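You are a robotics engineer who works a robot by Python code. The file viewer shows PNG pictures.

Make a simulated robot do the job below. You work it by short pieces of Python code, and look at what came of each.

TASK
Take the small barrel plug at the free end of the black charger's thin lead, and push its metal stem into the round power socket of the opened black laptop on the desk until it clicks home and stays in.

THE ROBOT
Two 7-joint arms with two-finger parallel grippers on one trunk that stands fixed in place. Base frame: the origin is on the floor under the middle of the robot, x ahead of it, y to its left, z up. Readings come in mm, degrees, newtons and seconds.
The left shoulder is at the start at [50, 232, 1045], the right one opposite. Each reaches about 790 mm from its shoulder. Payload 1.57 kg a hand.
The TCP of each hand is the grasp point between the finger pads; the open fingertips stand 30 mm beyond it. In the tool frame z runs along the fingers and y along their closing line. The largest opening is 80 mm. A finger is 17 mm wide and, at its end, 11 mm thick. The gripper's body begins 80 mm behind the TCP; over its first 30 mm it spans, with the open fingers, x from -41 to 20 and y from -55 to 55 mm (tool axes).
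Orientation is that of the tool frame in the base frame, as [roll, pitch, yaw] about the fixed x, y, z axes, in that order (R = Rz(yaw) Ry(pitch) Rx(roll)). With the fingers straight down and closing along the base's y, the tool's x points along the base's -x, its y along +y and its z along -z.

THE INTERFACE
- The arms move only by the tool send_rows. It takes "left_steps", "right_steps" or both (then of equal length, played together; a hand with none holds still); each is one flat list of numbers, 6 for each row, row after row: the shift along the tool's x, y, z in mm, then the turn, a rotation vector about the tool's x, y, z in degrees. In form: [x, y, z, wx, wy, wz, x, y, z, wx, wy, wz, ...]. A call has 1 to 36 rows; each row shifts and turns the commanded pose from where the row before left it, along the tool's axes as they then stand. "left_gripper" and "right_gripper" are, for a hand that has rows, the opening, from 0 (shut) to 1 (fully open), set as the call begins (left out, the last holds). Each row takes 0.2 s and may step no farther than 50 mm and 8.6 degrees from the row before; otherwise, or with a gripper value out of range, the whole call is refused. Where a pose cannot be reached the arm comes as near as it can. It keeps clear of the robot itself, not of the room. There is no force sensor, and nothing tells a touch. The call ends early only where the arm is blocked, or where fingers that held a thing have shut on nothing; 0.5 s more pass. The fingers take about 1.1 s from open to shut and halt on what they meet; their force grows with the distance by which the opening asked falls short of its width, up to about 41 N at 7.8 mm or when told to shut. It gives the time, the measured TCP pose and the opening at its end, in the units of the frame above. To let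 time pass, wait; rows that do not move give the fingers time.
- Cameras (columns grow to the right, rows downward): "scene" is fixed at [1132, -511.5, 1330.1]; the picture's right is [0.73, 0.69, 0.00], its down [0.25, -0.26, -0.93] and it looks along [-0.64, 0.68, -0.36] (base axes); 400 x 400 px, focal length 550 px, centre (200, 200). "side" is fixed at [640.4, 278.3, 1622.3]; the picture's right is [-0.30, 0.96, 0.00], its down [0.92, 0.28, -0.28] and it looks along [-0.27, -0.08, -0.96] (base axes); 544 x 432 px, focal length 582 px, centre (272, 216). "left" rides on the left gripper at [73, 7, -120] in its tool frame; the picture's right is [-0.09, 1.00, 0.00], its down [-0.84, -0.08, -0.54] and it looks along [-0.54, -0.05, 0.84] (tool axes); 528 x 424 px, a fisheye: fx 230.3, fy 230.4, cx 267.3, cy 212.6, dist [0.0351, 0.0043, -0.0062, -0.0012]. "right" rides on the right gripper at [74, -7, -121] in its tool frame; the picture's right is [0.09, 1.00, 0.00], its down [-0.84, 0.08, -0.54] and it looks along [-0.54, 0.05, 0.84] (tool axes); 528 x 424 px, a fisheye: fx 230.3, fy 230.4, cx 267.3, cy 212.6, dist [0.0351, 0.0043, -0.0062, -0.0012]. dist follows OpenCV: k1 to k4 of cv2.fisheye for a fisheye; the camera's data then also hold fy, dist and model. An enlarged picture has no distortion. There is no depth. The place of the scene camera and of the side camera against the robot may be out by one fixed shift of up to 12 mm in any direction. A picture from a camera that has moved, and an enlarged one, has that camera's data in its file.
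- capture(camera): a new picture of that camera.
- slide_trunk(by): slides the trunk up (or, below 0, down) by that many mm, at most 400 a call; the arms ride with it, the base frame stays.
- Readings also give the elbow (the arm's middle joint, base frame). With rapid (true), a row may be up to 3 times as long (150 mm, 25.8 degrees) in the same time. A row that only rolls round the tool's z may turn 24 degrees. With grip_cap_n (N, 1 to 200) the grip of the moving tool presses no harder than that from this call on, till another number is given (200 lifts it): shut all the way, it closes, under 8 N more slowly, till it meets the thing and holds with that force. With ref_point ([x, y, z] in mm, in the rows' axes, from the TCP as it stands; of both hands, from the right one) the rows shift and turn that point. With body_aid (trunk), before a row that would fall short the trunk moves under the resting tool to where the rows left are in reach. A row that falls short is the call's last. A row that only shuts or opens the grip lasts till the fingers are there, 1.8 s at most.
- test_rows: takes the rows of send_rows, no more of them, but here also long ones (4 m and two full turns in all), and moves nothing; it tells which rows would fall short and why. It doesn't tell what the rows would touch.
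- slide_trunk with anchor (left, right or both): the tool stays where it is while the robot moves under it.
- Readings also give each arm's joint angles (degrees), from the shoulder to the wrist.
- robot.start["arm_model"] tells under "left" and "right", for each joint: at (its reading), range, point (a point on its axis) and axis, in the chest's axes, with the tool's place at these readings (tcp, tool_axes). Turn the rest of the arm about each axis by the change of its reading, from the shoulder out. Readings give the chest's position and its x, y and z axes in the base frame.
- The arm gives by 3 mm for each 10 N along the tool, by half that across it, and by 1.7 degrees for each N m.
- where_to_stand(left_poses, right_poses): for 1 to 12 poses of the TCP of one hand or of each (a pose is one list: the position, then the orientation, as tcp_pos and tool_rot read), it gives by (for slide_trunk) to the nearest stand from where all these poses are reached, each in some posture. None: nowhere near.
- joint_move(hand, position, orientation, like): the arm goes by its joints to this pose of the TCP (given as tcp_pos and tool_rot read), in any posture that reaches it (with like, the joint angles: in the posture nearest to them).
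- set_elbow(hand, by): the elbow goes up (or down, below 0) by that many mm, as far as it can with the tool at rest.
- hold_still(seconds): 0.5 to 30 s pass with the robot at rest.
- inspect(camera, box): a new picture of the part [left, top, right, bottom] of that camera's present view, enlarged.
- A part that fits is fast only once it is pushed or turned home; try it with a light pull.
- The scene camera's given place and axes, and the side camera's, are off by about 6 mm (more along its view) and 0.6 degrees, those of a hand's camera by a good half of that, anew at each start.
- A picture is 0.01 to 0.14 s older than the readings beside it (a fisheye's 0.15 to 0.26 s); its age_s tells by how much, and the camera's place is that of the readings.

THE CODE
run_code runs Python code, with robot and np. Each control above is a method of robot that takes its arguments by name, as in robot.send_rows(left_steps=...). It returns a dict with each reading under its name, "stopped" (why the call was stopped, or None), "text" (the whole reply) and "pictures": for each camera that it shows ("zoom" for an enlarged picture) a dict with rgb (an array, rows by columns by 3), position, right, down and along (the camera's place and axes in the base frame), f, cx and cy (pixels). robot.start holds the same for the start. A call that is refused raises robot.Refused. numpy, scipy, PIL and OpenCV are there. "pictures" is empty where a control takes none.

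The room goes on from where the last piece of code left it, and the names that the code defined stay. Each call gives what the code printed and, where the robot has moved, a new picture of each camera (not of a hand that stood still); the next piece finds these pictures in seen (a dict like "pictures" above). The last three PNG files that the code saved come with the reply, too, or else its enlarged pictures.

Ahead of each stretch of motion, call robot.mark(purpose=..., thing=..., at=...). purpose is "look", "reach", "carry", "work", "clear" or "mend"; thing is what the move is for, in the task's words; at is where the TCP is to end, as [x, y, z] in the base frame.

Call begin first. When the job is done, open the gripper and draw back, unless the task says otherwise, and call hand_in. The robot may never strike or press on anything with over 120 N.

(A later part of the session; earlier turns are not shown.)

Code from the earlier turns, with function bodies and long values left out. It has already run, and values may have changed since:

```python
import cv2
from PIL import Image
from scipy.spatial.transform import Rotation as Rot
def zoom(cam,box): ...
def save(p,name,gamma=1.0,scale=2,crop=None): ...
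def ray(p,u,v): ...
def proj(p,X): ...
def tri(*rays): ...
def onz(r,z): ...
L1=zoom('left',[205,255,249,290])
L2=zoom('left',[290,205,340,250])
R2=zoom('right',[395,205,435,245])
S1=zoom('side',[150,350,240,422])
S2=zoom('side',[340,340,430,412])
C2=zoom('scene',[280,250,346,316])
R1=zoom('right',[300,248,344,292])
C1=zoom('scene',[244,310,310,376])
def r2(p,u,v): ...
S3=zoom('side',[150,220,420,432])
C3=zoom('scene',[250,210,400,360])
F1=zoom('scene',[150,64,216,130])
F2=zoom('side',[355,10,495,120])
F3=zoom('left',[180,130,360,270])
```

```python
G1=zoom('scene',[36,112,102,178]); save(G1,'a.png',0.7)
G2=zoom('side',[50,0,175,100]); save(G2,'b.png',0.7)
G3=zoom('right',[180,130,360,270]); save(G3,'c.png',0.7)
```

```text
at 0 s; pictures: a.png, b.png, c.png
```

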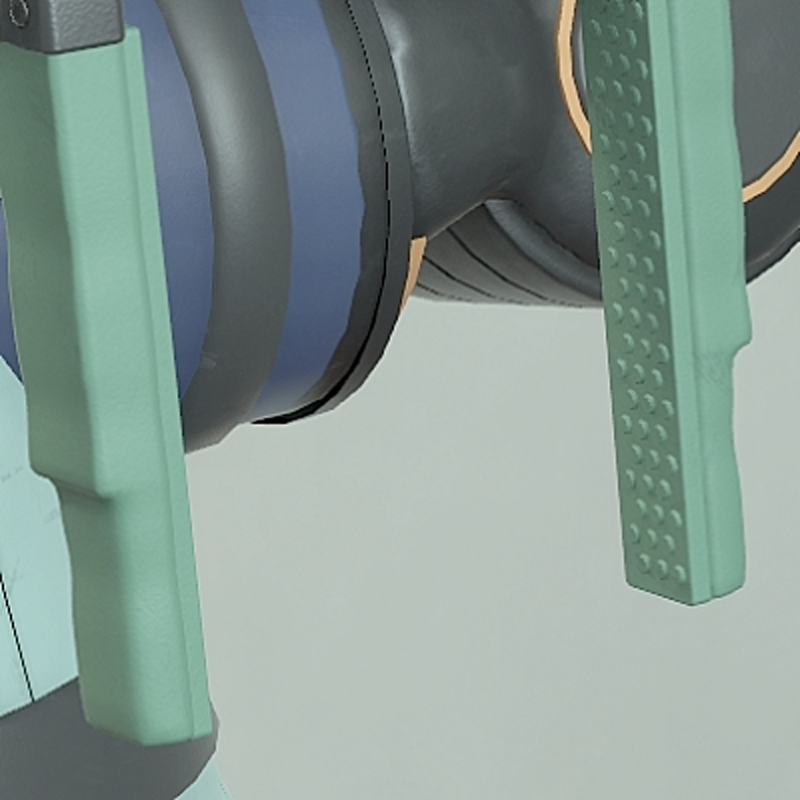

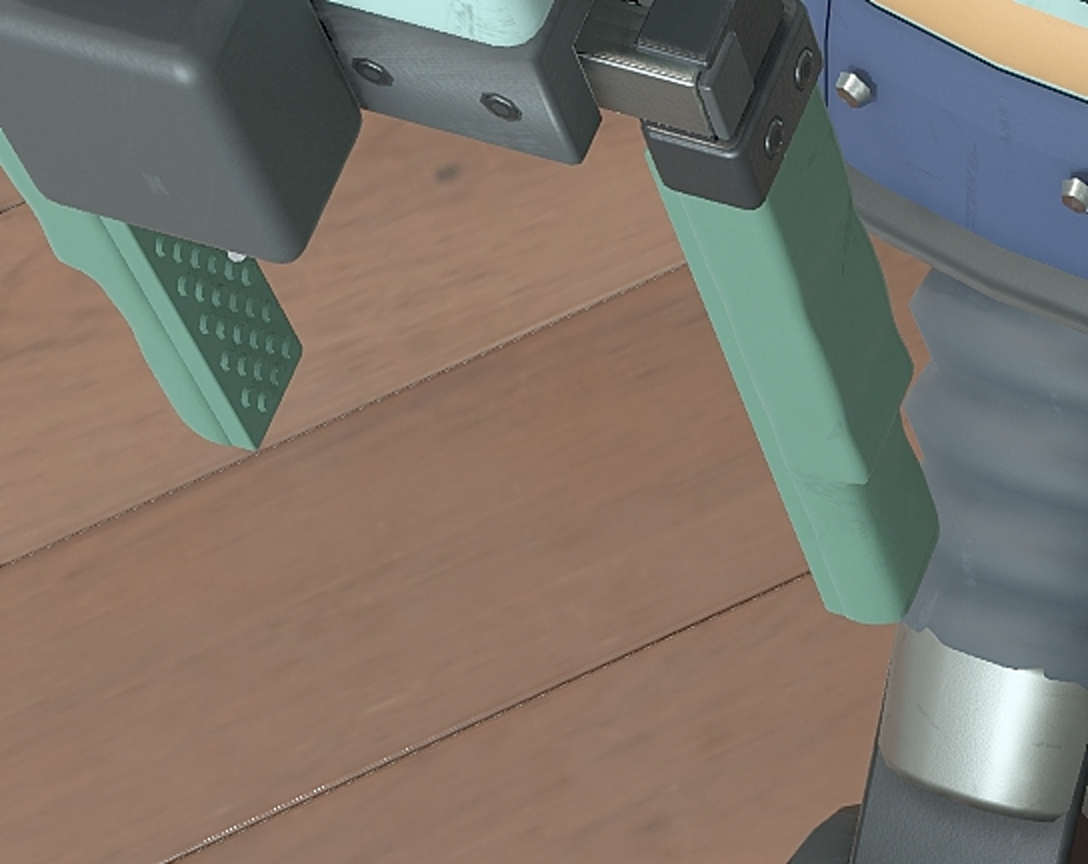

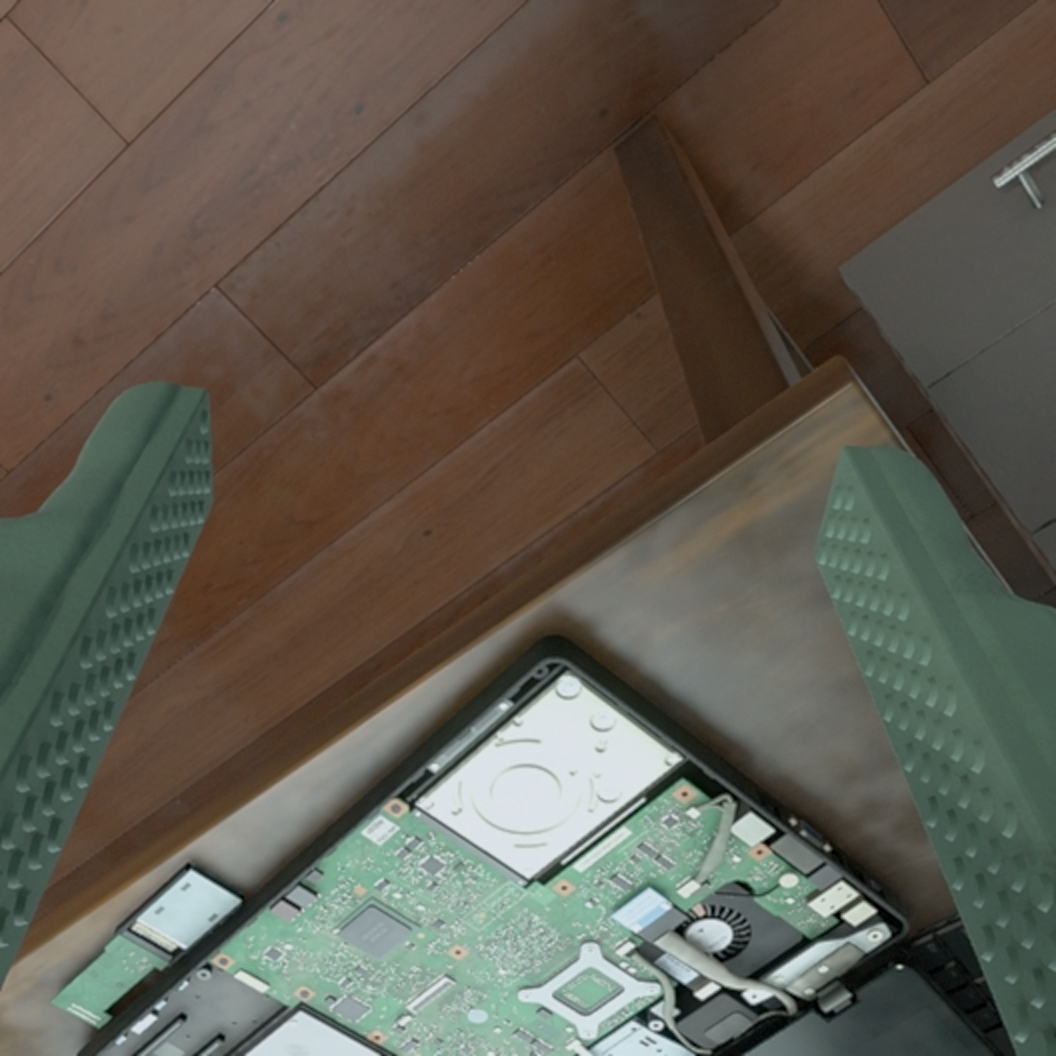

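```python
from scipy.optimize import least_squares
def pose(r,h='left'): return np.array(r[h+'_tcp_pos'],float),Rot.from_euler('xyz',r[h+'_tool_rot'],degrees=True).as_matrix()
PL0=pose(robot.start);PR0=pose(robot.start,'right')
for p in (L1,L2,F3): p['cam']='left'
for p in (R1,R2,G3): p['cam']='right'
for p in (S1,S2,S3,F2,G2): p['cam']='side'
for p in (C1,C2,C3,F1,G1): p['cam']='scene'
OBS=[]  # (pic,u,v,name,sigma)
def ob(name,*l,s=1.0,sc=2):
    for p,u,v in l: OBS.append((p,(u+.5)/sc,(v+.5)/sc,name,s))
FO=[] # finger obs (pic,u,v,pose,sx,y)
def fo(p,u,v,P,sx,y,sc=2): FO.append((p,(u+.5)/sc,(v+.5)/sc,P,sx,y))
fo(F3,206,416,PL0,1,-40);fo(F3,229,518,PL0,-1,-40);fo(F3,796,368,PL0,1,40);fo(F3,791,474,PL0,-1,40)
fo(F1,509,648,PL0,1,40);fo(F1,573,659,PL0,-1,40);fo(F1,257,734,PL0,-1,-40)
fo(F2,159,521,PL0,-1,-40);fo(F2,718,672,PL0,-1,40)
fo(G1,627,586,PR0,1,40);fo(G1,693,605,PR0,-1,40);fo(G1,211,738,PR0,-1,-40)
fo(G2,257,451,PR0,-1,-40);fo(G2,302,349,PR0,1,-40);fo(G2,826,611,PR0,-1,40)
fo(G3,208,389,PR0,1,-40);fo(G3,213,500,PR0,-1,-40);fo(G3,843,447,PR0,1,40);fo(G3,816,556,PR0,-1,40)
ob('tip',(L2,379,629),(R2,260,665),(S2,348,554),(C2,403,432),s=1.5)
ob('relief',(L2,601,441),(R2,577,506),(S2,662,378),(C2,347,302),s=1.5)
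ob('screw',(L1,703,607),(R1,701,544),(S1,703,826),(C1,730,228))
ob('copper',(L1,261,419),(R1,333,276),(S1,315,280),(C1,212,325))
ob('mic',(L1,379,485),(R1,425,366),(S1,403,444),(C1,364,303))
ob('u1',(L1,528,491),(R1,587,393),(S1,589,522),(C1,474,229))
ob('u2',(L1,567,507),(R1,617,415),(S1,623,573),(C1,520,225))
ob('u3',(L1,501,528),(R1,534,429),(S1,519,574),(C1,495,269))
ob('u4',(L1,540,544),(R1,565,451),(S1,552,625),(C1,542,265))
ob('cabcorner',(F3,553,724),(S3,648,614))
ob('deskcorner',(G3,854,381),(S3,292,53))
ob('kbcorner',(F3,523,864),(S3,553,762),(C3,329,512),s=1.5)
ob('scratch',(F3,357,703),(S3,456,414))
CAMS=['left','right','side','scene']
CAL={c:np.zeros(6) for c in CAMS}
def corr(p,e=None):
    if e is None: e=CAL[p['cam']]
    M=np.array([p['right'],p['down'],p['along']],float).T
    U,_,Vt=np.linalg.svd(M);M=U@Vt
    q=dict(p);q['position']=np.array(p['position'])+M@e[:3]
    M=M@Rot.from_rotvec(np.radians(e[3:])).as_matrix()
    q['right'],q['down'],q['along']=M.T
    return q
PT={}
def bundle(verbose=True):
    names=sorted({o[3] for o in OBS})
    x0=[CAL[c] for c in CAMS]+[[8.5,0.]]
    for n in names: x0.append(PT[n] if n in PT else tri(*[ray(corr(o[0]),o[1],o[2]) for o in OBS if o[3]==n])[0])
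    x0=np.concatenate(x0)
    def res(x):
        E={c:x[6*i:6*i+6] for i,c in enumerate(CAMS)};w=x[24];dy=x[25]
        P={n:x[26+3*i:29+3*i] for i,n in enumerate(names)}
        cache={}
        def cp(p):
            if id(p) not in cache: cache[id(p)]=corr(p,E[p['cam']])
            return cache[id(p)]
        r=[]
        for p,u,v,n,s in OBS: r+=list((proj(cp(p),P[n])-[u,v])/s)
        for p,u,v,(t,R),sx,y in FO:
            X=t+R@[sx*w,y+np.sign(y)*dy,30]
            s=max(1,0.4*p['f']/np.linalg.norm(X-p['position']))
            r+=list((proj(cp(p),X)-[u,v])/s)
        for c in CAMS:
            r+=list(E[c]/(np.array([3,3,4,.4,.4,.4]) if c in('left','right') else np.array([7,7,10,.6,.6,.6])))
        r+=[(w-8.5)/.5,dy/.5]
        return np.array(r)
    s=least_squares(res,x0,loss='soft_l1',f_scale=2)
    x=s.x
    for i,c in enumerate(CAMS): CAL[c]=x[6*i:6*i+6]
    cov=np.linalg.inv(s.jac.T@s.jac);sd=np.sqrt(np.diag(cov))
    for i,n in enumerate(names): PT[n]=x[26+3*i:29+3*i]
    if verbose:
        for c in CAMS: print(c,CAL[c])
        print('w,dy',x[24:26],'rms',np.sqrt(np.mean(s.fun**2)))
        for i,n in enumerate(names): print(n,PT[n],sd[26+3*i:29+3*i])
        rr=s.fun[:2*(len(OBS)+len(FO))].reshape(-1,2)
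        for o,r in zip(OBS+FO,rr):
            if np.linalg.norm(r)>2: print('big',o[0]['cam'],o[1]*2,o[2]*2,o[3] if isinstance(o[3],str) else 'finger',r)
bundle()
d=PT['tip']-PT['relief'];print(np.linalg.norm(d),np.degrees(np.arctan2(d[1],d[0])))
```

```text
left [ 2.468  2.865 -9.011 -0.179  0.191 -0.317]
right [-2.742 -2.299  5.186  0.086  0.099 -0.244]
side [  2.881   4.058 -11.212   0.206  -0.089  -0.07 ]
scene [ 4.924  1.2   -7.05  -0.267  0.178 -0.009]
w,dy [8.143 0.876] rms 0.46740506213303323
cabcorner [603.62  330.84  717.215] [1.453 0.799 2.276]
copper [667.718 144.418 765.911] [1.188 0.443 1.394]
deskcorner [442.958 137.536 747.466] [1.233 0.735 1.762]
kbcorner [664.701 310.504 751.321] [1.39  0.96  1.927]
mic [682.204 161.018 768.019] [1.19  0.444 1.448]
relief [568.493 451.336 725.947] [1.23  0.689 1.447]
scratch [557.214 240.796 750.13 ] [1.313 0.746 1.973]
screw [712.03  209.331 770.891] [1.193 0.462 1.572]
tip [601.034 418.806 726.026] [1.242 0.666 1.503]
u1 [684.012 185.265 769.435] [1.176 0.444 1.467]
u2 [688.239 190.897 769.308] [1.179 0.447 1.484]
u3 [692.021 179.272 769.438] [1.188 0.447 1.488]
u4 [696.273 184.908 769.355] [1.19  0.449 1.506]
46.012139143590204 -44.98992436064615
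at 0 s; pictures: none, as the robot has not moved
```

```python
def cr(p,u,v,sc=2): return ray(corr(p),(u+.5)/sc,(v+.5)/sc)
ax=(PT['tip']-PT['relief']);ax[2]=0;ax/=np.linalg.norm(ax);lat=np.array([-ax[1],ax[0],0])
for n,u,v in [('tipA',165,265),('tipB',180,291),('shA',201,235),('shB',225,274),('tapA',272,195),('tapB',295,236),('neckA',290,196),('neckB',303,220)]:
    X=onz(cr(S2,u,v,1),726)-PT['tip'];print(n,round(-X@ax,1),round(X@lat,1))
a=onz(cr(S1,336,0),772);b=onz(cr(S1,830,735),772);print(a,b,np.degrees(np.arctan2(*(b-a)[[1,0]])))
for n,u,v in [('dark',587,422),('small',706,652),('post',592,337)]: print(n,onz(cr(S1,u,v),767))
def toolR(head,tilt):
    h=np.radians(head);t=np.radians(tilt)
    f=np.array([np.cos(h),np.sin(h),0]);z=f*np.sin(t)+np.array([0,0,-np.cos(t)]);y=np.array([-f[1],f[0],0]);x=np.cross(y,z)
    return np.array([x,y,z]).T
def rows_from(P0,poses):
    out=[];t,R=P0
    for t1,R1 in poses:
        out+=list(R.T@(t1-t))+list(np.degrees(Rot.from_matrix(R.T@R1).as_rotvec()));t,R=t1,R1
    return [float(x) for x in out]
def ease(n): 
    s=np.arange(1,n+1)/n;return 0.5-0.5*np.cos(np.pi*s)
def seg(P0,P1,n,ctrl=None,ss=None):
    w=Rot.from_matrix(P0[1].T@P1[1]).as_rotvec();out=[]
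    for s in (ease(n) if ss is None else ss):
        pts=[P0[0]]+[np.array(c,float) for c in (ctrl or [])]+[P1[0]]
        while len(pts)>1: pts=[a*(1-s)+b*s for a,b in zip(pts,pts[1:])]
        out.append((pts[0],P0[1]@Rot.from_rotvec(w*s).as_matrix()))
    return out
TILT=23
Rg=toolR(-45,TILT)
low=PT['tip']-ax*31.5;low[2]=721.2
Tg=low-Rg@[8.5,0,30];print('grasp',Tg)
Tpre=Tg-ax*20+[0,0,85]
Rs=toolR(-39.5,TILT);Ts=np.array([697,207,762])+np.array([-.77,.636,0])*20+[0,0,-5]-Rs@[8.5,0,30]
poses=seg(PL0,(Tpre,Rg),14)+[(Tg,Rg),(Tg+[0,0,80],Rg),(Ts+[-25,20,30],Rs),(Ts+[-25,20,0],Rs),(Ts,Rs),(Ts+[15,-12,0],Rs)]
print(robot.test_rows(left_steps=rows_from(PL0,poses))['text'])
LP=robot.start['pictures']['left'];LP['cam']='left'
def inhand(P,X): return proj(corr(LP),PL0[0]+PL0[1]@(P[1].T@(np.array(X)-P[0])))
for X in ([697,207,762],[675,180,762],PT['tip']): print(inhand((Tpre,Rg),X))
```

```text
tipA -0.2 -3.4
tipB -0.0 3.7
shA 11.4 -5.5
shB 11.9 5.4
tapA 32.1 -5.5
tapB 32.1 5.7
neckA 35.9 -3.2
neckB 35.8 3.3
[636.271 136.659 772.   ] [698.023 220.253 772.   ] 53.54612227700376
dark [673.461 180.969 767.   ]
small [693.871 202.959 767.   ]
post [664.093 178.32  767.   ]
grasp [576.    443.832 752.136]
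left hand would fall short: row 15, 16, 17, 18, 19, 20 (row 15: joint 1, 5 at its end (1 is at the shoulder); short by 61.0 mm and 0.0 degrees; the last pose is in reach with the trunk moved by -50.0 mm; with body_aid the robot looks for a place from which the rows are in reach)
[233.189 260.682]
[215.882 262.079]
[266.927 153.678]
at 0 s; pictures: scene, side
```

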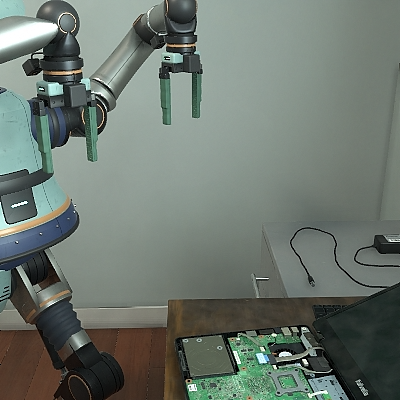

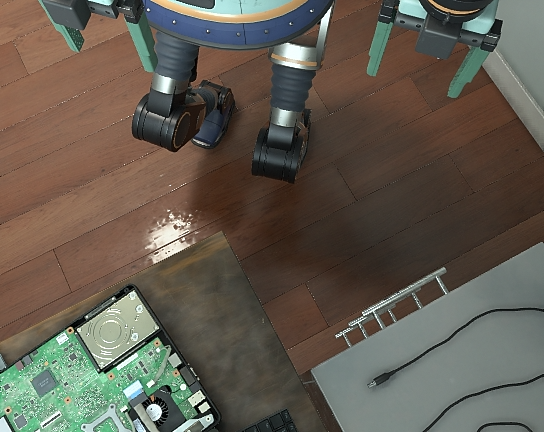

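```python
AM=robot.start['arm_model']['left']
q0=np.array(AM['at']);RG=np.array(AM['range']);AP=np.array(AM['point']);AA=np.array(AM['axis']);AA/=np.linalg.norm(AA,axis=1)[:,None]
def fk(q,chest):
    R=np.eye(3);t=np.zeros(3);pts=[]
    for i in range(7):
        pts.append(R@AP[i]+t+chest)
        Ri=Rot.from_rotvec(AA[i]*np.radians(q[i]-q0[i])).as_matrix()
        t=t+R@(AP[i]-Ri@AP[i]);R=R@Ri
    return R@np.array(AM['tcp'])+t+chest,R@np.array(AM['tool_axes']).T,pts
def ik(P,qi,chest,wreg=1e-3):
    def f(q):
        t,R,_=fk(q,chest)
        return np.r_[t-P[0],np.degrees(Rot.from_matrix(R.T@P[1]).as_rotvec())*3,(q-qi)*wreg]
    s=least_squares(f,np.clip(qi,RG[:,0]+1,RG[:,1]-1),bounds=(RG[:,0],RG[:,1]),max_nfev=60)
    return s.x,np.linalg.norm(s.fun[:6])
def pl(P): return [float(x) for x in np.r_[P[0],Rot.from_matrix(P[1]).as_euler('xyz',degrees=True)]]
Rs=toolR(-36.5,TILT)
print(robot.where_to_stand(left_poses=[pl(p) for p in [(Tpre,Rg),(Tg,Rg),(Ts,Rs),(Ts+[15,-12,0],Rs)]])['text'])
rng=np.random.default_rng(0)
for dz in (0,-100,-200):
    ch=np.array([-.3,.7,1044.5+dz]);print('dz',dz)
    q=q0.copy()
    path=seg((PL0[0]+[0,0,dz],PL0[1]),(Tpre,Rg),8)+[(Tg,Rg),(Tg+[0,0,80],Rg),((Tg+Ts)/2+[0,0,60],Rs),(Ts,Rs)]
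    for P in path:
        q,e=ik(P,q,ch,0.02);print(P[0].round(),q.round(),round(e,1),fk(q,ch)[2][3].round())
ch=np.array([-.3,.7,1044.5])
for i in range(10):
    q,e=ik((Tg,Rg),rng.uniform(RG[:,0],RG[:,1])*.7,ch)
    if e<1: print(q.round(),fk(q,ch)[2][3].round())
```

```text
by: None
dz 0
[ 296.  339. 1074.] [  7. 125.  22. 112. 134. -99.  29.] 0.0 [  46.  469. 1221.]
[ 326.  353. 1048.] [  3. 122.  21. 111. 128. -94.  22.] 0.0 [  61.  479. 1207.]
[ 371.  373. 1008.] [ -6. 119.  20. 107. 122. -86.  11.] 0.0 [  82.  488. 1189.]
[424. 396. 960.] [-18. 117.  22.  99. 119. -76.  -5.] 0.0 [ 112.  492. 1172.]
[477. 420. 913.] [-35. 119.  27.  87. 122. -66. -23.] 0.0 [ 150.  487. 1156.]
[521. 440. 873.] [-52. 122.  34.  73. 130. -61. -42.] 0.0 [ 190.  477. 1133.]
[551. 453. 847.] [-64. 126.  40.  59. 137. -61. -56.] 0.0 [ 220.  465. 1109.]
[562. 458. 837.] [-66. 130.  34.  54. 148. -60. -64.] 0.0 [ 237.  452. 1110.]
[576. 444. 752.] [-66. 137.  15.  64. 164. -37. -69.] 26.6 [ 257.  431. 1116.]
[576. 444. 832.] [-65. 138.  21.  51. 164. -57. -70.] 0.0 [ 260.  426. 1121.]
[627. 333. 830.] [-66. 147.  28.  59. 153. -45. -42.] 6.4 [ 287.  385. 1131.]
[679. 222. 788.] [-66. 147.  35.  77. 130. -24. -16.] 73.6 [ 288.  384. 1133.]
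dz -100
[296. 339. 978.] [   7.  126.   22.  111.  134. -100.   29.] 0.0 [  46.  468. 1123.]
[326. 353. 962.] [  3. 123.  22. 108. 130. -96.  21.] 0.0 [  60.  475. 1114.]
[371. 373. 938.] [ -5. 121.  22. 103. 125. -90.   9.] 0.0 [  82.  481. 1102.]
[424. 396. 910.] [-16. 121.  25.  94. 123. -82.  -6.] 0.0 [ 111.  482. 1090.]
[477. 420. 882.] [-30. 122.  29.  82. 126. -75. -24.] 0.0 [ 146.  478. 1078.]
[521. 440. 859.] [-43. 125.  35.  68. 132. -72. -41.] 0.0 [ 183.  468. 1062.]
[551. 453. 843.] [-54. 128.  39.  56. 137. -73. -53.] 0.0 [ 213.  457. 1045.]
[562. 458. 837.] [-58. 130.  41.  50. 139. -74. -58.] 0.0 [ 226.  451. 1038.]
[576. 444. 752.] [-66. 133.  34.  51. 149. -61. -63.] 0.0 [ 247.  440. 1014.]
[576. 444. 832.] [-58. 135.  34.  48. 148. -71. -60.] 0.0 [ 241.  433. 1046.]
[627. 333. 830.] [-60. 147.  36.  52. 146. -62. -38.] 0.0 [ 277.  383. 1057.]
[679. 222. 788.] [-66. 147.  50.  67. 126. -43. -16.] 43.9 [ 288.  380. 1036.]
dz -200
[296. 339. 882.] [   7.  126.   22.  110.  135. -100.   28.] 0.0 [  46.  467. 1024.]
[326. 353. 877.] [  3. 125.  23. 106. 131. -97.  20.] 0.0 [  60.  470. 1020.]
[371. 373. 869.] [ -5. 124.  25.  99. 128. -93.   8.] 0.0 [  83.  472. 1015.]
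[424. 396. 860.] [-15. 125.  28.  88. 127. -88.  -8.] 0.0 [ 113.  470. 1009.]
[477. 420. 852.] [-27. 127.  32.  74. 130. -85. -26.] 0.0 [ 150.  462. 1002.]
[521. 440. 844.] [-39. 131.  37.  57. 135. -85. -42.] 0.0 [190. 448. 990.]
[551. 453. 839.] [-50. 135.  42.  41. 139. -87. -55.] 0.0 [226. 431. 975.]
[562. 458. 837.] [-54. 138.  43.  34. 141. -89. -60.] 0.0 [242. 420. 967.]
[576. 444. 752.] [-59. 134.  42.  46. 141. -76. -57.] 0.0 [240. 437. 942.]
[576. 444. 832.] [-57. 141.  44.  31. 142. -89. -59.] 0.0 [255. 409. 963.]
[627. 333. 830.] [-65. 147.  72.  37. 118. -85. -32.] 0.1 [285. 377. 948.]
[679. 222. 788.] [-66. 147.  67.  59. 117. -61. -15.] 38.6 [288. 378. 942.]
[  97.   46. -138.   46.  -31.   54.  112.] [ 263.  437. 1056.]
[  99.   17.  143.   46. -114.  -63. -102.] [ 327.  330. 1071.]
[  82.    7.   98.   46.  -66.  -83. -102.] [336. 288. 999.]
[  57.   44.  -35.   46. -108.   81.  123.] [241. 431. 939.]
[  54.   41.  -24.   46. -117.   85.  121.] [245. 420. 926.]
[ 54.  41. -25.  46.  64. -84. -58.] [244. 422. 928.]
[ 52.  30.   5.  46.  36. -94. -66.] [262. 381. 903.]
[ 54.  41. -23.  46.  62. -85. -59.] [245. 420. 926.]
at 0 s; pictures: scene, side
```

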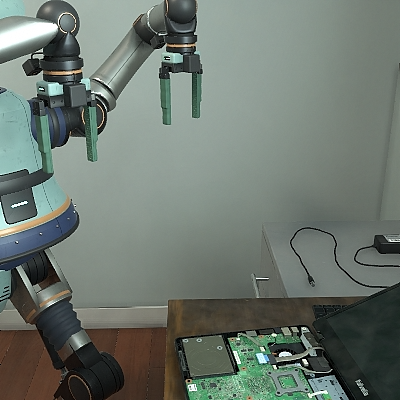

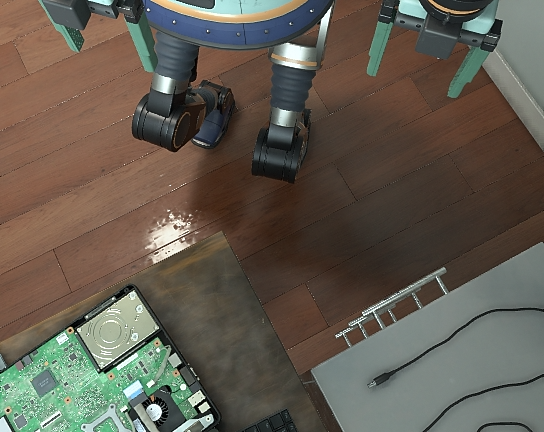

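```python
for n,p in [('pre',(Tpre,Rg)),('g',(Tg,Rg)),('s',(Ts,Rs)),('s+',(Ts+[15,-12,0],Rs))]:
    print(n,np.round(pl(p),1),robot.where_to_stand(left_poses=[pl(p)])['text'])
for dz in (0,-80):
  ch=np.array([-.3,.7,1044.5+dz])
  for qi in ([90,45,-100,55,110,-70,-60],[60,45,-50,55,70,-85,-60],[55,35,-10,55,45,-95,-60]):
    print('dz',dz);q=np.array(qi,float)
    for P in [(Tpre,Rg),(Tg,Rg),(Tg+[0,0,80],Rg),((Tg+Ts)/2+[0,0,60],Rs),(Ts+[-25,20,0],Rs),(Ts,Rs),(Ts+[15,-12,0],Rs)]:
        q,e=ik(P,q,ch,0.02);print(P[0].round(),q.round(),round(e,1),fk(q,ch)[2][3].round())
```

```text
pre [561.9 458.  837.1 180.   23.  135. ] by: 0.0
g [576.  443.8 752.1 180.   23.  135. ] by: -100.0
s [ 678.6  222.2  787.9 -180.    23.   143.5] by: None
s+ [ 693.6  210.2  787.9 -180.    23.   143.5] by: None
dz 0
[562. 458. 837.] [ 93.  58. -98.  54. 113. -71. -53.] 0.0 [ 222.  472. 1049.]
[576. 444. 752.] [ 82.  52. -98.  46. 116. -63. -58.] 0.0 [ 245.  452. 1013.]
[576. 444. 832.] [ 92.  55. -98.  51. 113. -71. -53.] 0.0 [ 236.  462. 1047.]
[627. 333. 830.] [  93.   43. -101.   55.  108.  -63.  -28.] 0.0 [ 279.  418. 1052.]
[654. 242. 788.] [  88.   30. -102.   49.  106.  -57.  -21.] 0.0 [ 315.  361. 1032.]
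[679. 222. 788.] [  86.   20. -100.   32.  108.  -60.  -27.] 0.0 [ 333.  313. 1023.]
[694. 210. 788.] [ 84.   7. -97.   9. 111. -64. -39.] 0.6 [ 343.  248. 1012.]
dz 0
[562. 458. 837.] [ 65.  52. -41.  54.  79. -89. -52.] 0.0 [229. 457. 977.]
[576. 444. 752.] [ 59.  46. -42.  46.  77. -79. -56.] 0.0 [240. 437. 947.]
[576. 444. 832.] [ 66.  49. -42.  51.  77. -88. -51.] 0.0 [242. 446. 977.]
[627. 333. 830.] [ 68.  37. -46.  55.  69. -83. -29.] 0.0 [281. 399. 968.]
[654. 242. 788.] [ 68.  25. -50.  49.  64. -77. -23.] 0.0 [308. 343. 954.]
[679. 222. 788.] [ 73.  16. -50.  32.  63. -73. -29.] 0.0 [328. 301. 975.]
[694. 210. 788.] [ 81.   6. -50.   9.  64. -68. -39.] 0.6 [ 343.  248. 1011.]
dz 0
[562. 458. 837.] [  57.   39.   -6.   54.   49. -102.  -58.] 0.0 [253. 417. 935.]
[576. 444. 752.] [ 52.  35.  -7.  46.  47. -90. -62.] 0.0 [253. 399. 911.]
[576. 444. 832.] [  59.   37.   -7.   51.   48. -100.  -58.] 0.0 [263. 407. 938.]
[627. 333. 830.] [ 60.  24. -12.  55.  39. -96. -38.] 0.0 [294. 349. 927.]
[654. 242. 788.] [ 60.  14. -17.  49.  35. -87. -32.] 0.0 [309. 298. 919.]
[679. 222. 788.] [ 68.   9. -18.  32.  33. -80. -35.] 0.0 [328. 273. 955.]
[694. 210. 788.] [ 80.   4. -18.   9.  33. -70. -41.] 0.6 [ 343.  247. 1010.]
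dz -80
[562. 458. 837.] [102.  57. -98.  52. 111. -81. -51.] 0.0 [224. 469. 999.]
[576. 444. 752.] [ 92.  55. -98.  51. 113. -71. -53.] 0.0 [236. 462. 967.]
[576. 444. 832.] [101.  54. -98.  49. 112. -80. -50.] 0.0 [237. 459. 998.]
[627. 333. 830.] [ 101.   42. -100.   53.  108.  -72.  -27.] 0.0 [ 278.  415. 1005.]
[654. 242. 788.] [  96.   31. -101.   51.  106.  -66.  -19.] 0.0 [312. 366. 990.]
[679. 222. 788.] [ 94.  21. -99.  35. 108. -68. -25.] 0.0 [331. 320. 983.]
[694. 210. 788.] [ 93.  11. -98.  18. 110. -71. -32.] 0.0 [342. 272. 976.]
dz -80
[562. 458. 837.] [ 76.  51. -41.  52.  77. -98. -50.] 0.0 [243. 454. 932.]
[576. 444. 752.] [ 66.  49. -42.  51.  77. -88. -51.] 0.0 [242. 446. 896.]
[576. 444. 832.] [ 77.  48. -42.  49.  75. -97. -49.] 0.0 [254. 443. 932.]
[627. 333. 830.] [ 78.  36. -45.  53.  69. -92. -28.] 0.0 [293. 396. 926.]
[654. 242. 788.] [ 76.  26. -49.  50.  65. -85. -21.] 0.0 [317. 346. 910.]
[679. 222. 788.] [ 81.  17. -50.  35.  64. -82. -26.] 0.0 [334. 306. 930.]
[694. 210. 788.] [ 86.   9. -50.  18.  63. -78. -32.] 0.0 [343. 266. 957.]
dz -80
[562. 458. 837.] [  68.   39.   -8.   52.   47. -110.  -56.] 0.0 [270. 417. 898.]
[576. 444. 752.] [  59.   37.   -7.   51.   47. -100.  -58.] 0.0 [263. 407. 858.]
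[576. 444. 832.] [  70.   37.   -9.   49.   46. -108.  -56.] 0.0 [279. 407. 900.]
[627. 333. 830.] [  70.   24.  -13.   53.   40. -103.  -36.] 0.0 [310. 349. 890.]
[654. 242. 788.] [ 68.  14. -17.  50.  36. -96. -29.] 0.0 [323. 300. 875.]
[679. 222. 788.] [ 75.  10. -18.  35.  34. -89. -32.] 0.0 [336. 276. 908.]
[694. 210. 788.] [ 83.   6. -19.  18.  33. -82. -36.] 0.0 [344. 255. 949.]
at 0 s; pictures: scene, side
```

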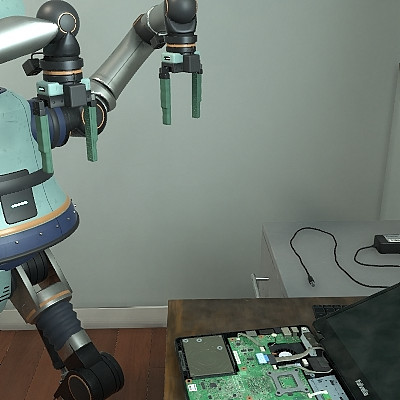

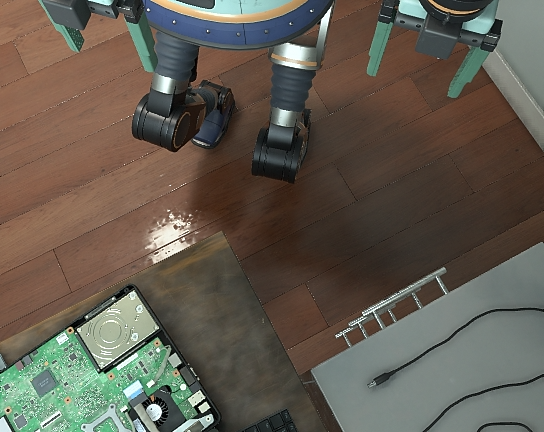

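```python
def toolR2(head,tilt,roll=0):
    h=np.radians(head);f=np.array([np.cos(h),np.sin(h),0])
    return Rot.from_rotvec(f*np.radians(roll)).as_matrix()@toolR(head,tilt)
fS=np.array([np.cos(np.radians(-36.5)),np.sin(np.radians(-36.5)),0])
SOCK=np.array([693.9,203,762])-fS*12
print(SOCK)
for tilt in (20,25,30,35):
    Rg=toolR(-45,tilt);Tg=low-Rg@[8.5,0,30];tipT=Rg.T@(PT['tip']-Tg)
    for roll in (0,8,15):
        R=toolR2(-36.5,tilt,roll);T=SOCK+fS*16-R@tipT
        q,e=ik((T,R),np.array([80,30,-70,50,80,-70,-20.]),np.array([-.3,.7,944.5]),0.02)
        print(tilt,roll,T.round(),q.round(),robot.where_to_stand(left_poses=[pl((Tg,Rg)),pl((T,R))])['text'])
```

```text
[684.254 210.138 762.   ]
20 0 [670. 221. 788.] [ 89.  19. -71.  35.  81. -81. -22.] by: None
20 8 [668. 218. 788.] [ 88.  23. -74.  48.  75. -78. -14.] by: -100.0
20 15 [666. 215. 787.] [ 87.  25. -77.  57.  69. -77.  -9.] by: -100.0
25 0 [668. 222. 788.] [ 86.  26. -69.  46.  82. -77. -19.] by: -100.0
25 8 [666. 219. 788.] [ 85.  28. -72.  56.  75. -74. -12.] by: -100.0
25 15 [664. 217. 787.] [ 85.  30. -75.  63.  68. -73.  -7.] by: -100.0
30 0 [666. 224. 787.] [ 83.  31. -68.  54.  82. -72. -16.] by: -100.0
30 8 [664. 221. 787.] [ 83.  33. -71.  63.  75. -70. -11.] by: -100.0
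30 15 [662. 219. 787.] [ 82.  34. -73.  69.  67. -69.  -6.] by: -100.0
35 0 [664. 225. 787.] [ 80.  35. -66.  60.  82. -67. -15.] by: -100.0
35 8 [662. 223. 786.] [ 80.  37. -69.  68.  74. -65. -10.] by: -100.0
35 15 [660. 220. 786.] [ 80.  37. -71.  74.  66. -64.  -6.] by: -100.0
at 0 s; pictures: scene, side
```

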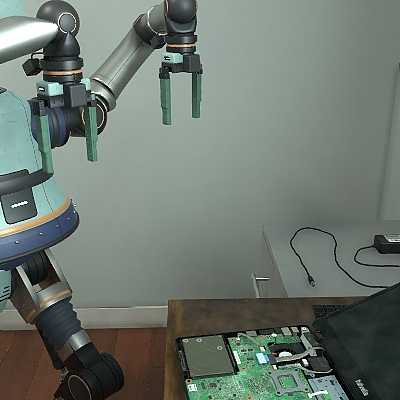

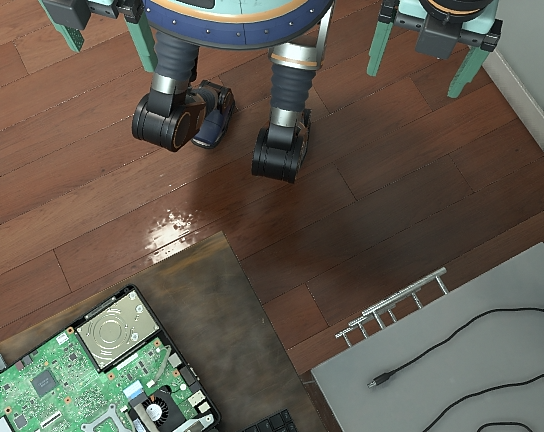

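```python
TILT=25
Rg=toolR(-45,TILT);low=PT['tip']-ax*31;low[2]=721.5;Tg=low-Rg@[8.5,0,30]
Tpre=Tg-ax*20+[0,0,85]
ch=np.array([-.3,.7,944.5]);st=PL0[0]+[0,0,-100]
for qi in ([100,55,-95,55,110,-80,-50],[88,55,-70,55,95,-88,-50],[76,51,-41,52,77,-98,-50],[70,45,-20,52,60,-105,-53]):
    q,e=ik((Tpre,Rg),np.array(qi,float),ch,0.02);print(q.round(),e)
    for s in np.linspace(0,1,7):
        t,R,pts=fk(q0+(q-q0)*s,ch);u=(Tpre-st)/np.linalg.norm(Tpre-st)
        print('   ',t.round(),round(np.linalg.norm(np.cross(t-st,u))),R[:,2],pts[3].round())
for X in ([684,210,762],[665,187,762],PT['tip']): print(inhand((Tpre,Rg),X))
```

```text
[103.  57. -94.  51. 111. -83. -51.] 0.0016028681139945897
    [286. 334. 983.] 1 [ 0. -0. -1.] [  41.  466. 1126.]
    [313. 408. 978.] 59 [ 0.173 -0.245 -0.954] [  17.  500. 1066.]
    [345. 463. 940.] 93 [ 0.292 -0.42  -0.859] [  24.  521. 1005.]
    [392. 484. 887.] 95 [ 0.336 -0.525 -0.782] [ 60. 528. 957.]
    [451. 476. 840.] 72 [ 0.319 -0.556 -0.768] [115. 520. 934.]
    [510. 458. 819.] 43 [ 0.288 -0.49  -0.823] [174. 501. 943.]
    [561. 458. 837.] 0 [ 0.299 -0.299 -0.906] [221. 470. 981.]
[ 90.  56. -69.  51.  96. -90. -49.] 0.0014022929491409467
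    [286. 334. 983.] 1 [ 0. -0. -1.] [  41.  466. 1126.]
    [315. 409. 985.] 62 [ 0.189 -0.197 -0.962] [  21.  499. 1068.]
    [346. 471. 956.] 102 [ 0.317 -0.336 -0.887] [  28.  520. 1008.]
    [390. 502. 907.] 110 [ 0.37  -0.426 -0.826] [ 62. 527. 958.]
    [446. 501. 860.] 88 [ 0.362 -0.464 -0.809] [115. 520. 929.]
    [506. 480. 832.] 48 [ 0.323 -0.431 -0.843] [174. 500. 927.]
    [561. 458. 837.] 0 [ 0.299 -0.299 -0.906] [228. 468. 952.]
[ 78.  51. -40.  51.  77. -99. -50.] 0.0006335803726668478
    [286. 334. 983.] 1 [ 0. -0. -1.] [  41.  466. 1126.]
    [319. 411. 993.] 67 [ 0.214 -0.148 -0.966] [  26.  501. 1066.]
    [349. 479. 972.] 114 [ 0.354 -0.25  -0.901] [  36.  521. 1005.]
    [390. 520. 928.] 129 [ 0.415 -0.323 -0.85 ] [ 70. 527. 951.]
    [444. 526. 880.] 110 [ 0.41  -0.369 -0.834] [123. 517. 916.]
    [504. 500. 845.] 62 [ 0.361 -0.371 -0.856] [184. 493. 905.]
    [561. 458. 837.] 0 [ 0.299 -0.299 -0.906] [243. 455. 919.]
[  72.   45.  -20.   51.   60. -107.  -53.] 0.0007827981014968281
    [286. 334. 983.] 1 [ 0. -0. -1.] [  41.  466. 1126.]
    [ 321.  415. 1000.] 73 [ 0.244 -0.112 -0.963] [  29.  502. 1063.]
    [351. 489. 985.] 127 [ 0.399 -0.187 -0.898] [ 42. 523. 997.]
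    [390. 537. 943.] 147 [ 0.466 -0.247 -0.85 ] [ 80. 526. 940.]
    [443. 545. 892.] 129 [ 0.459 -0.299 -0.837] [135. 512. 901.]
    [504. 515. 852.] 75 [ 0.394 -0.328 -0.858] [198. 481. 886.]
    [561. 458. 837.] 0 [ 0.299 -0.299 -0.906] [259. 435. 897.]
[228.088 253.424]
[213.081 254.654]
[266.633 150.33 ]
at 0 s; pictures: none, as the robot has not moved
```

```python
robot.mark(purpose='reach',thing='barrel plug of the charger',at=[float(x) for x in Tg])
r=robot.slide_trunk(by=-100);print(r['text'])
r=robot.joint_move(hand='left',position=pl((Tpre,Rg))[:3],orientation=pl((Tpre,Rg))[3:],like=[94,56,-77,51,101,-88,-50]);print(r['text'])
CMD=(Tpre.copy(),Rg.copy())
```

```text
clock: 1.8
left_tcp_pos: [284.3, 333.8, 984.2]
left_tool_rot: [180.0, 0.0, -179.9]
left_opening: 80.0
left_joint angles: [8.6, 126.5, 22.0, 111.7, 136.1, -100.8, 31.0]
left_elbow: [42.8, 464.4, 1125.7]
right_tcp_pos: [347.0, -1.5, 970.2]
right_tool_rot: [179.8, 0.1, 180.0]
right_opening: 79.9
right_joint angles: [121.4, 11.5, -81.2, 88.3, -58.8, 104.2, -96.7]
right_elbow: [294.4, -271.8, 1099.8]
trunk travel left (down, up): [-114.0, 329.0]
chest position: [0.8, 0.1, 944.3]
chest axes: [[1.0, 0.0, 0.0], [0.0, 1.0, 0.0], [0.0, 0.0, 1.0]]
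clock: 5.2
left_tcp_pos: [562.6, 458.9, 835.8]
left_tool_rot: [-179.9, 24.9, 134.9]
left_opening: 80.0
left_joint angles: [91.1, 56.4, -71.4, 50.7, 97.3, -89.7, -49.8]
left_elbow: [228.5, 465.3, 957.7]
right_tcp_pos: [348.1, -1.8, 970.1]
right_tool_rot: [179.9, 0.2, 180.0]
right_opening: 79.9
right_joint angles: [121.3, 11.6, -81.7, 88.7, -58.8, 103.7, -96.7]
right_elbow: [298.3, -271.0, 1100.3]
trunk travel left (down, up): [-114.0, 329.0]
chest position: [-0.3, -0.4, 947.4]
chest axes: [[1.0, 0.0, 0.0001], [0.0, 1.0, 0.0], [-0.0001, 0.0, 1.0]]
at 5 s; pictures: scene, right, left, side
```

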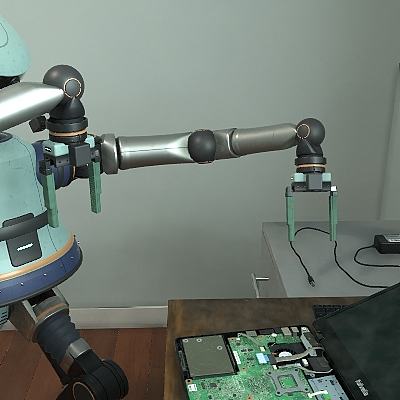

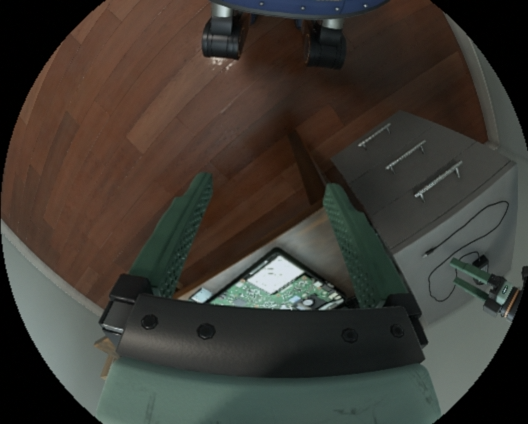

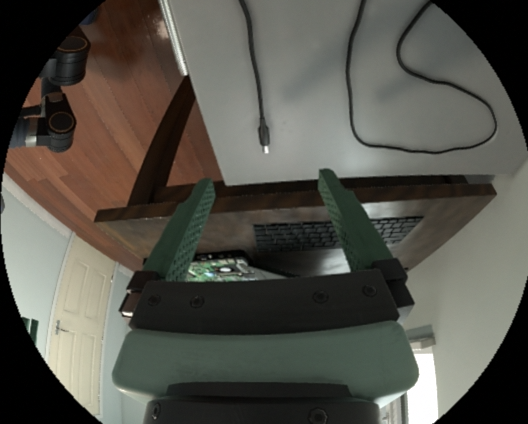

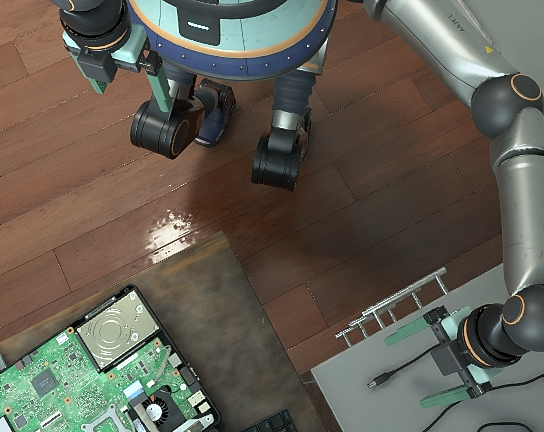

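```python
def zoom(cam,box):
    p=robot.inspect(camera=cam,box=[int(round(x)) for x in box])['pictures']['zoom'];p['cam']=cam;return p
PL1=pose(r);PR1=pose(r,'right')
L4=zoom('left',[198,238,242,282]); save(L4,'a.png',0.5)
L5=zoom('left',[242,114,286,158]); save(L5,'b.png',0.7)
S5=zoom('side',[355,335,445,412]); save(S5,'c.png',0.7)
```

```text
at 5 s; pictures: a.png, b.png, c.png
```

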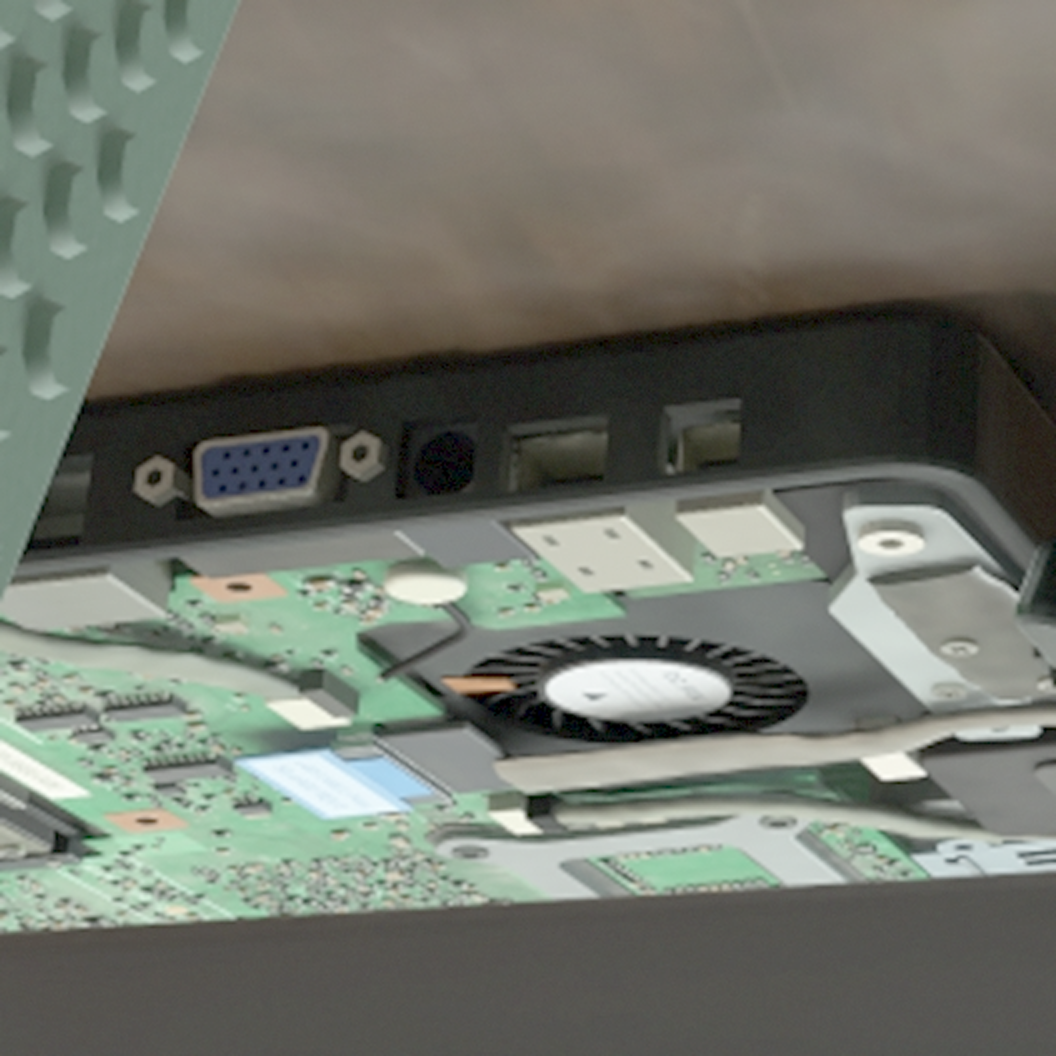

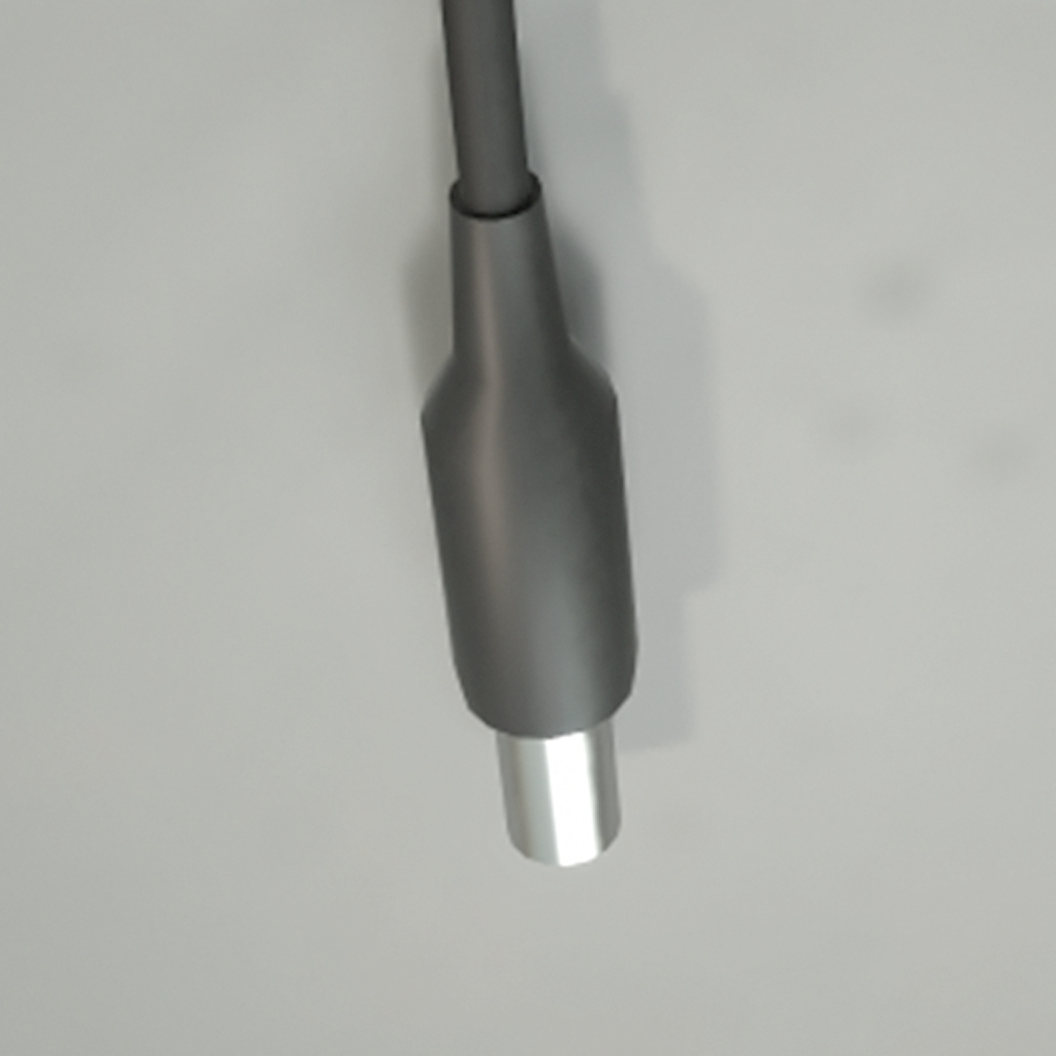

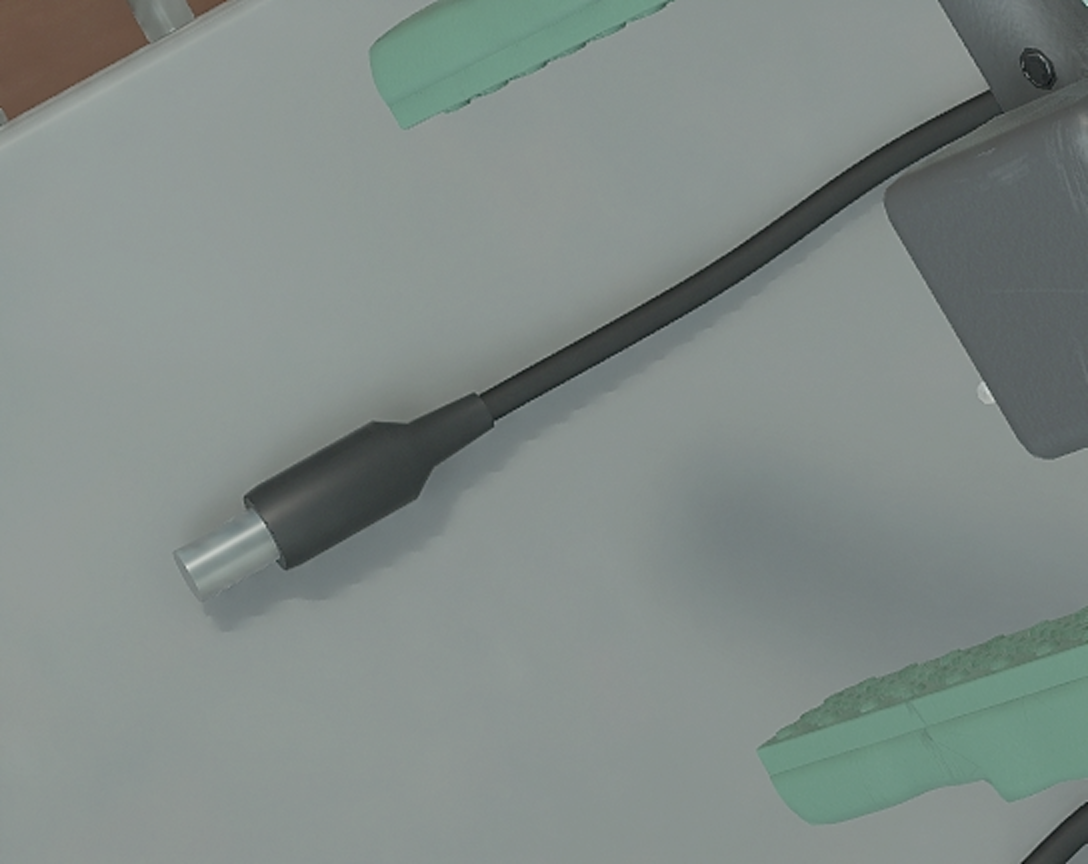

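```python
ob('screw',(L4,890,543));ob('copper',(L4,240,587));ob('mic',(L4,426,586),s=2)
ob('u1',(L4,549,540));ob('u2',(L4,610,533));ob('u3',(L4,586,571));ob('u4',(L4,645,564))
ob('relief',(L5,495.5,191),s=2);ob('tip',(L5,563,825),s=2)
ob('taper',(L5,519,407),(S5,395,459),(L2,533,499),(R2,478,557),s=2)
ob('shoulder',(L5,546,665),(S5,266,534),s=3)
ob('postA',(L4,155,479),(L1,325,317),(S1,477,169),s=1.5)
ob('postB',(L4,361,453),(L1,463,375),(S1,589,337),s=1.5)
fo(S5,405,128,PL1,-1,-40);fo(S5,757,751,PL1,-1,40)
bundle()
def stretch(p,name,crop,scale,hi,lo=0,blur=0):
    im=p['rgb'][crop[1]:crop[3],crop[0]:crop[2]].astype(float)
    if blur: im=cv2.GaussianBlur(im,(0,0),blur)
    im=(np.clip((im-lo)/(hi-lo),0,1)*255).astype(np.uint8)
    Image.fromarray(cv2.resize(im,None,fx=scale,fy=scale,interpolation=cv2.INTER_CUBIC)).save(name)
stretch(L4,'a.png',[160,180,280,300],8,25,blur=0.7)
C4=zoom('scene',[278,224,346,292]); save(C4,'b.png',0.7)
R4=zoom('right',[420,245,464,289]); save(R4,'c.png',0.7)
```

```text
left [ 2.547  2.264 -8.674 -0.355  0.102 -0.142]
right [-2.904 -2.573  5.533  0.003  0.152 -0.112]
side [ -3.324   6.94  -10.373   0.444   0.34    0.17 ]
scene [-3.054 -0.797 -1.068 -0.321  0.564 -0.151]
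w,dy [8.12  0.822] rms 0.6581697699272024
cabcorner [603.132 329.791 719.919] [0.728 0.688 1.805]
copper [666.087 143.751 768.777] [0.255 0.356 0.387]
deskcorner [442.474 137.678 749.913] [0.636 0.684 1.563]
kbcorner [663.936 309.136 754.264] [0.772 0.886 1.237]
mic [680.593 160.238 770.767] [0.267 0.36  0.406]
postA [648.555 157.351 764.292] [0.332 0.448 0.507]
postB [663.046 176.547 764.248] [0.328 0.444 0.497]
relief [568.994 450.384 728.161] [0.307 0.377 0.545]
scratch [556.546 240.26  752.504] [0.688 0.671 1.628]
screw [710.443 208.141 773.829] [0.238 0.369 0.373]
shoulder [593.028 426.177 726.746] [0.572 0.63  1.012]
taper [578.999 440.405 728.002] [0.357 0.398 0.604]
tip [601.166 417.759 728.433] [0.303 0.377 0.472]
u1 [682.446 184.32  772.207] [0.243 0.357 0.371]
u2 [686.667 189.891 772.159] [0.243 0.358 0.37 ]
u3 [690.426 178.338 772.271] [0.243 0.361 0.374]
u4 [694.637 183.903 772.244] [0.244 0.363 0.374]
big left 379.5 629.5 tip [ 2.057 -0.943]
big side 159.5 521.5 finger [ 1.677 -1.511]
big side 718.5 672.5 finger [ 1.416 -2.273]
big side 405.5 128.5 finger [-2.93   1.246]
big side 757.5 751.5 finger [-2.253 -0.504]
at 5 s; pictures: a.png, b.png, c.png
```

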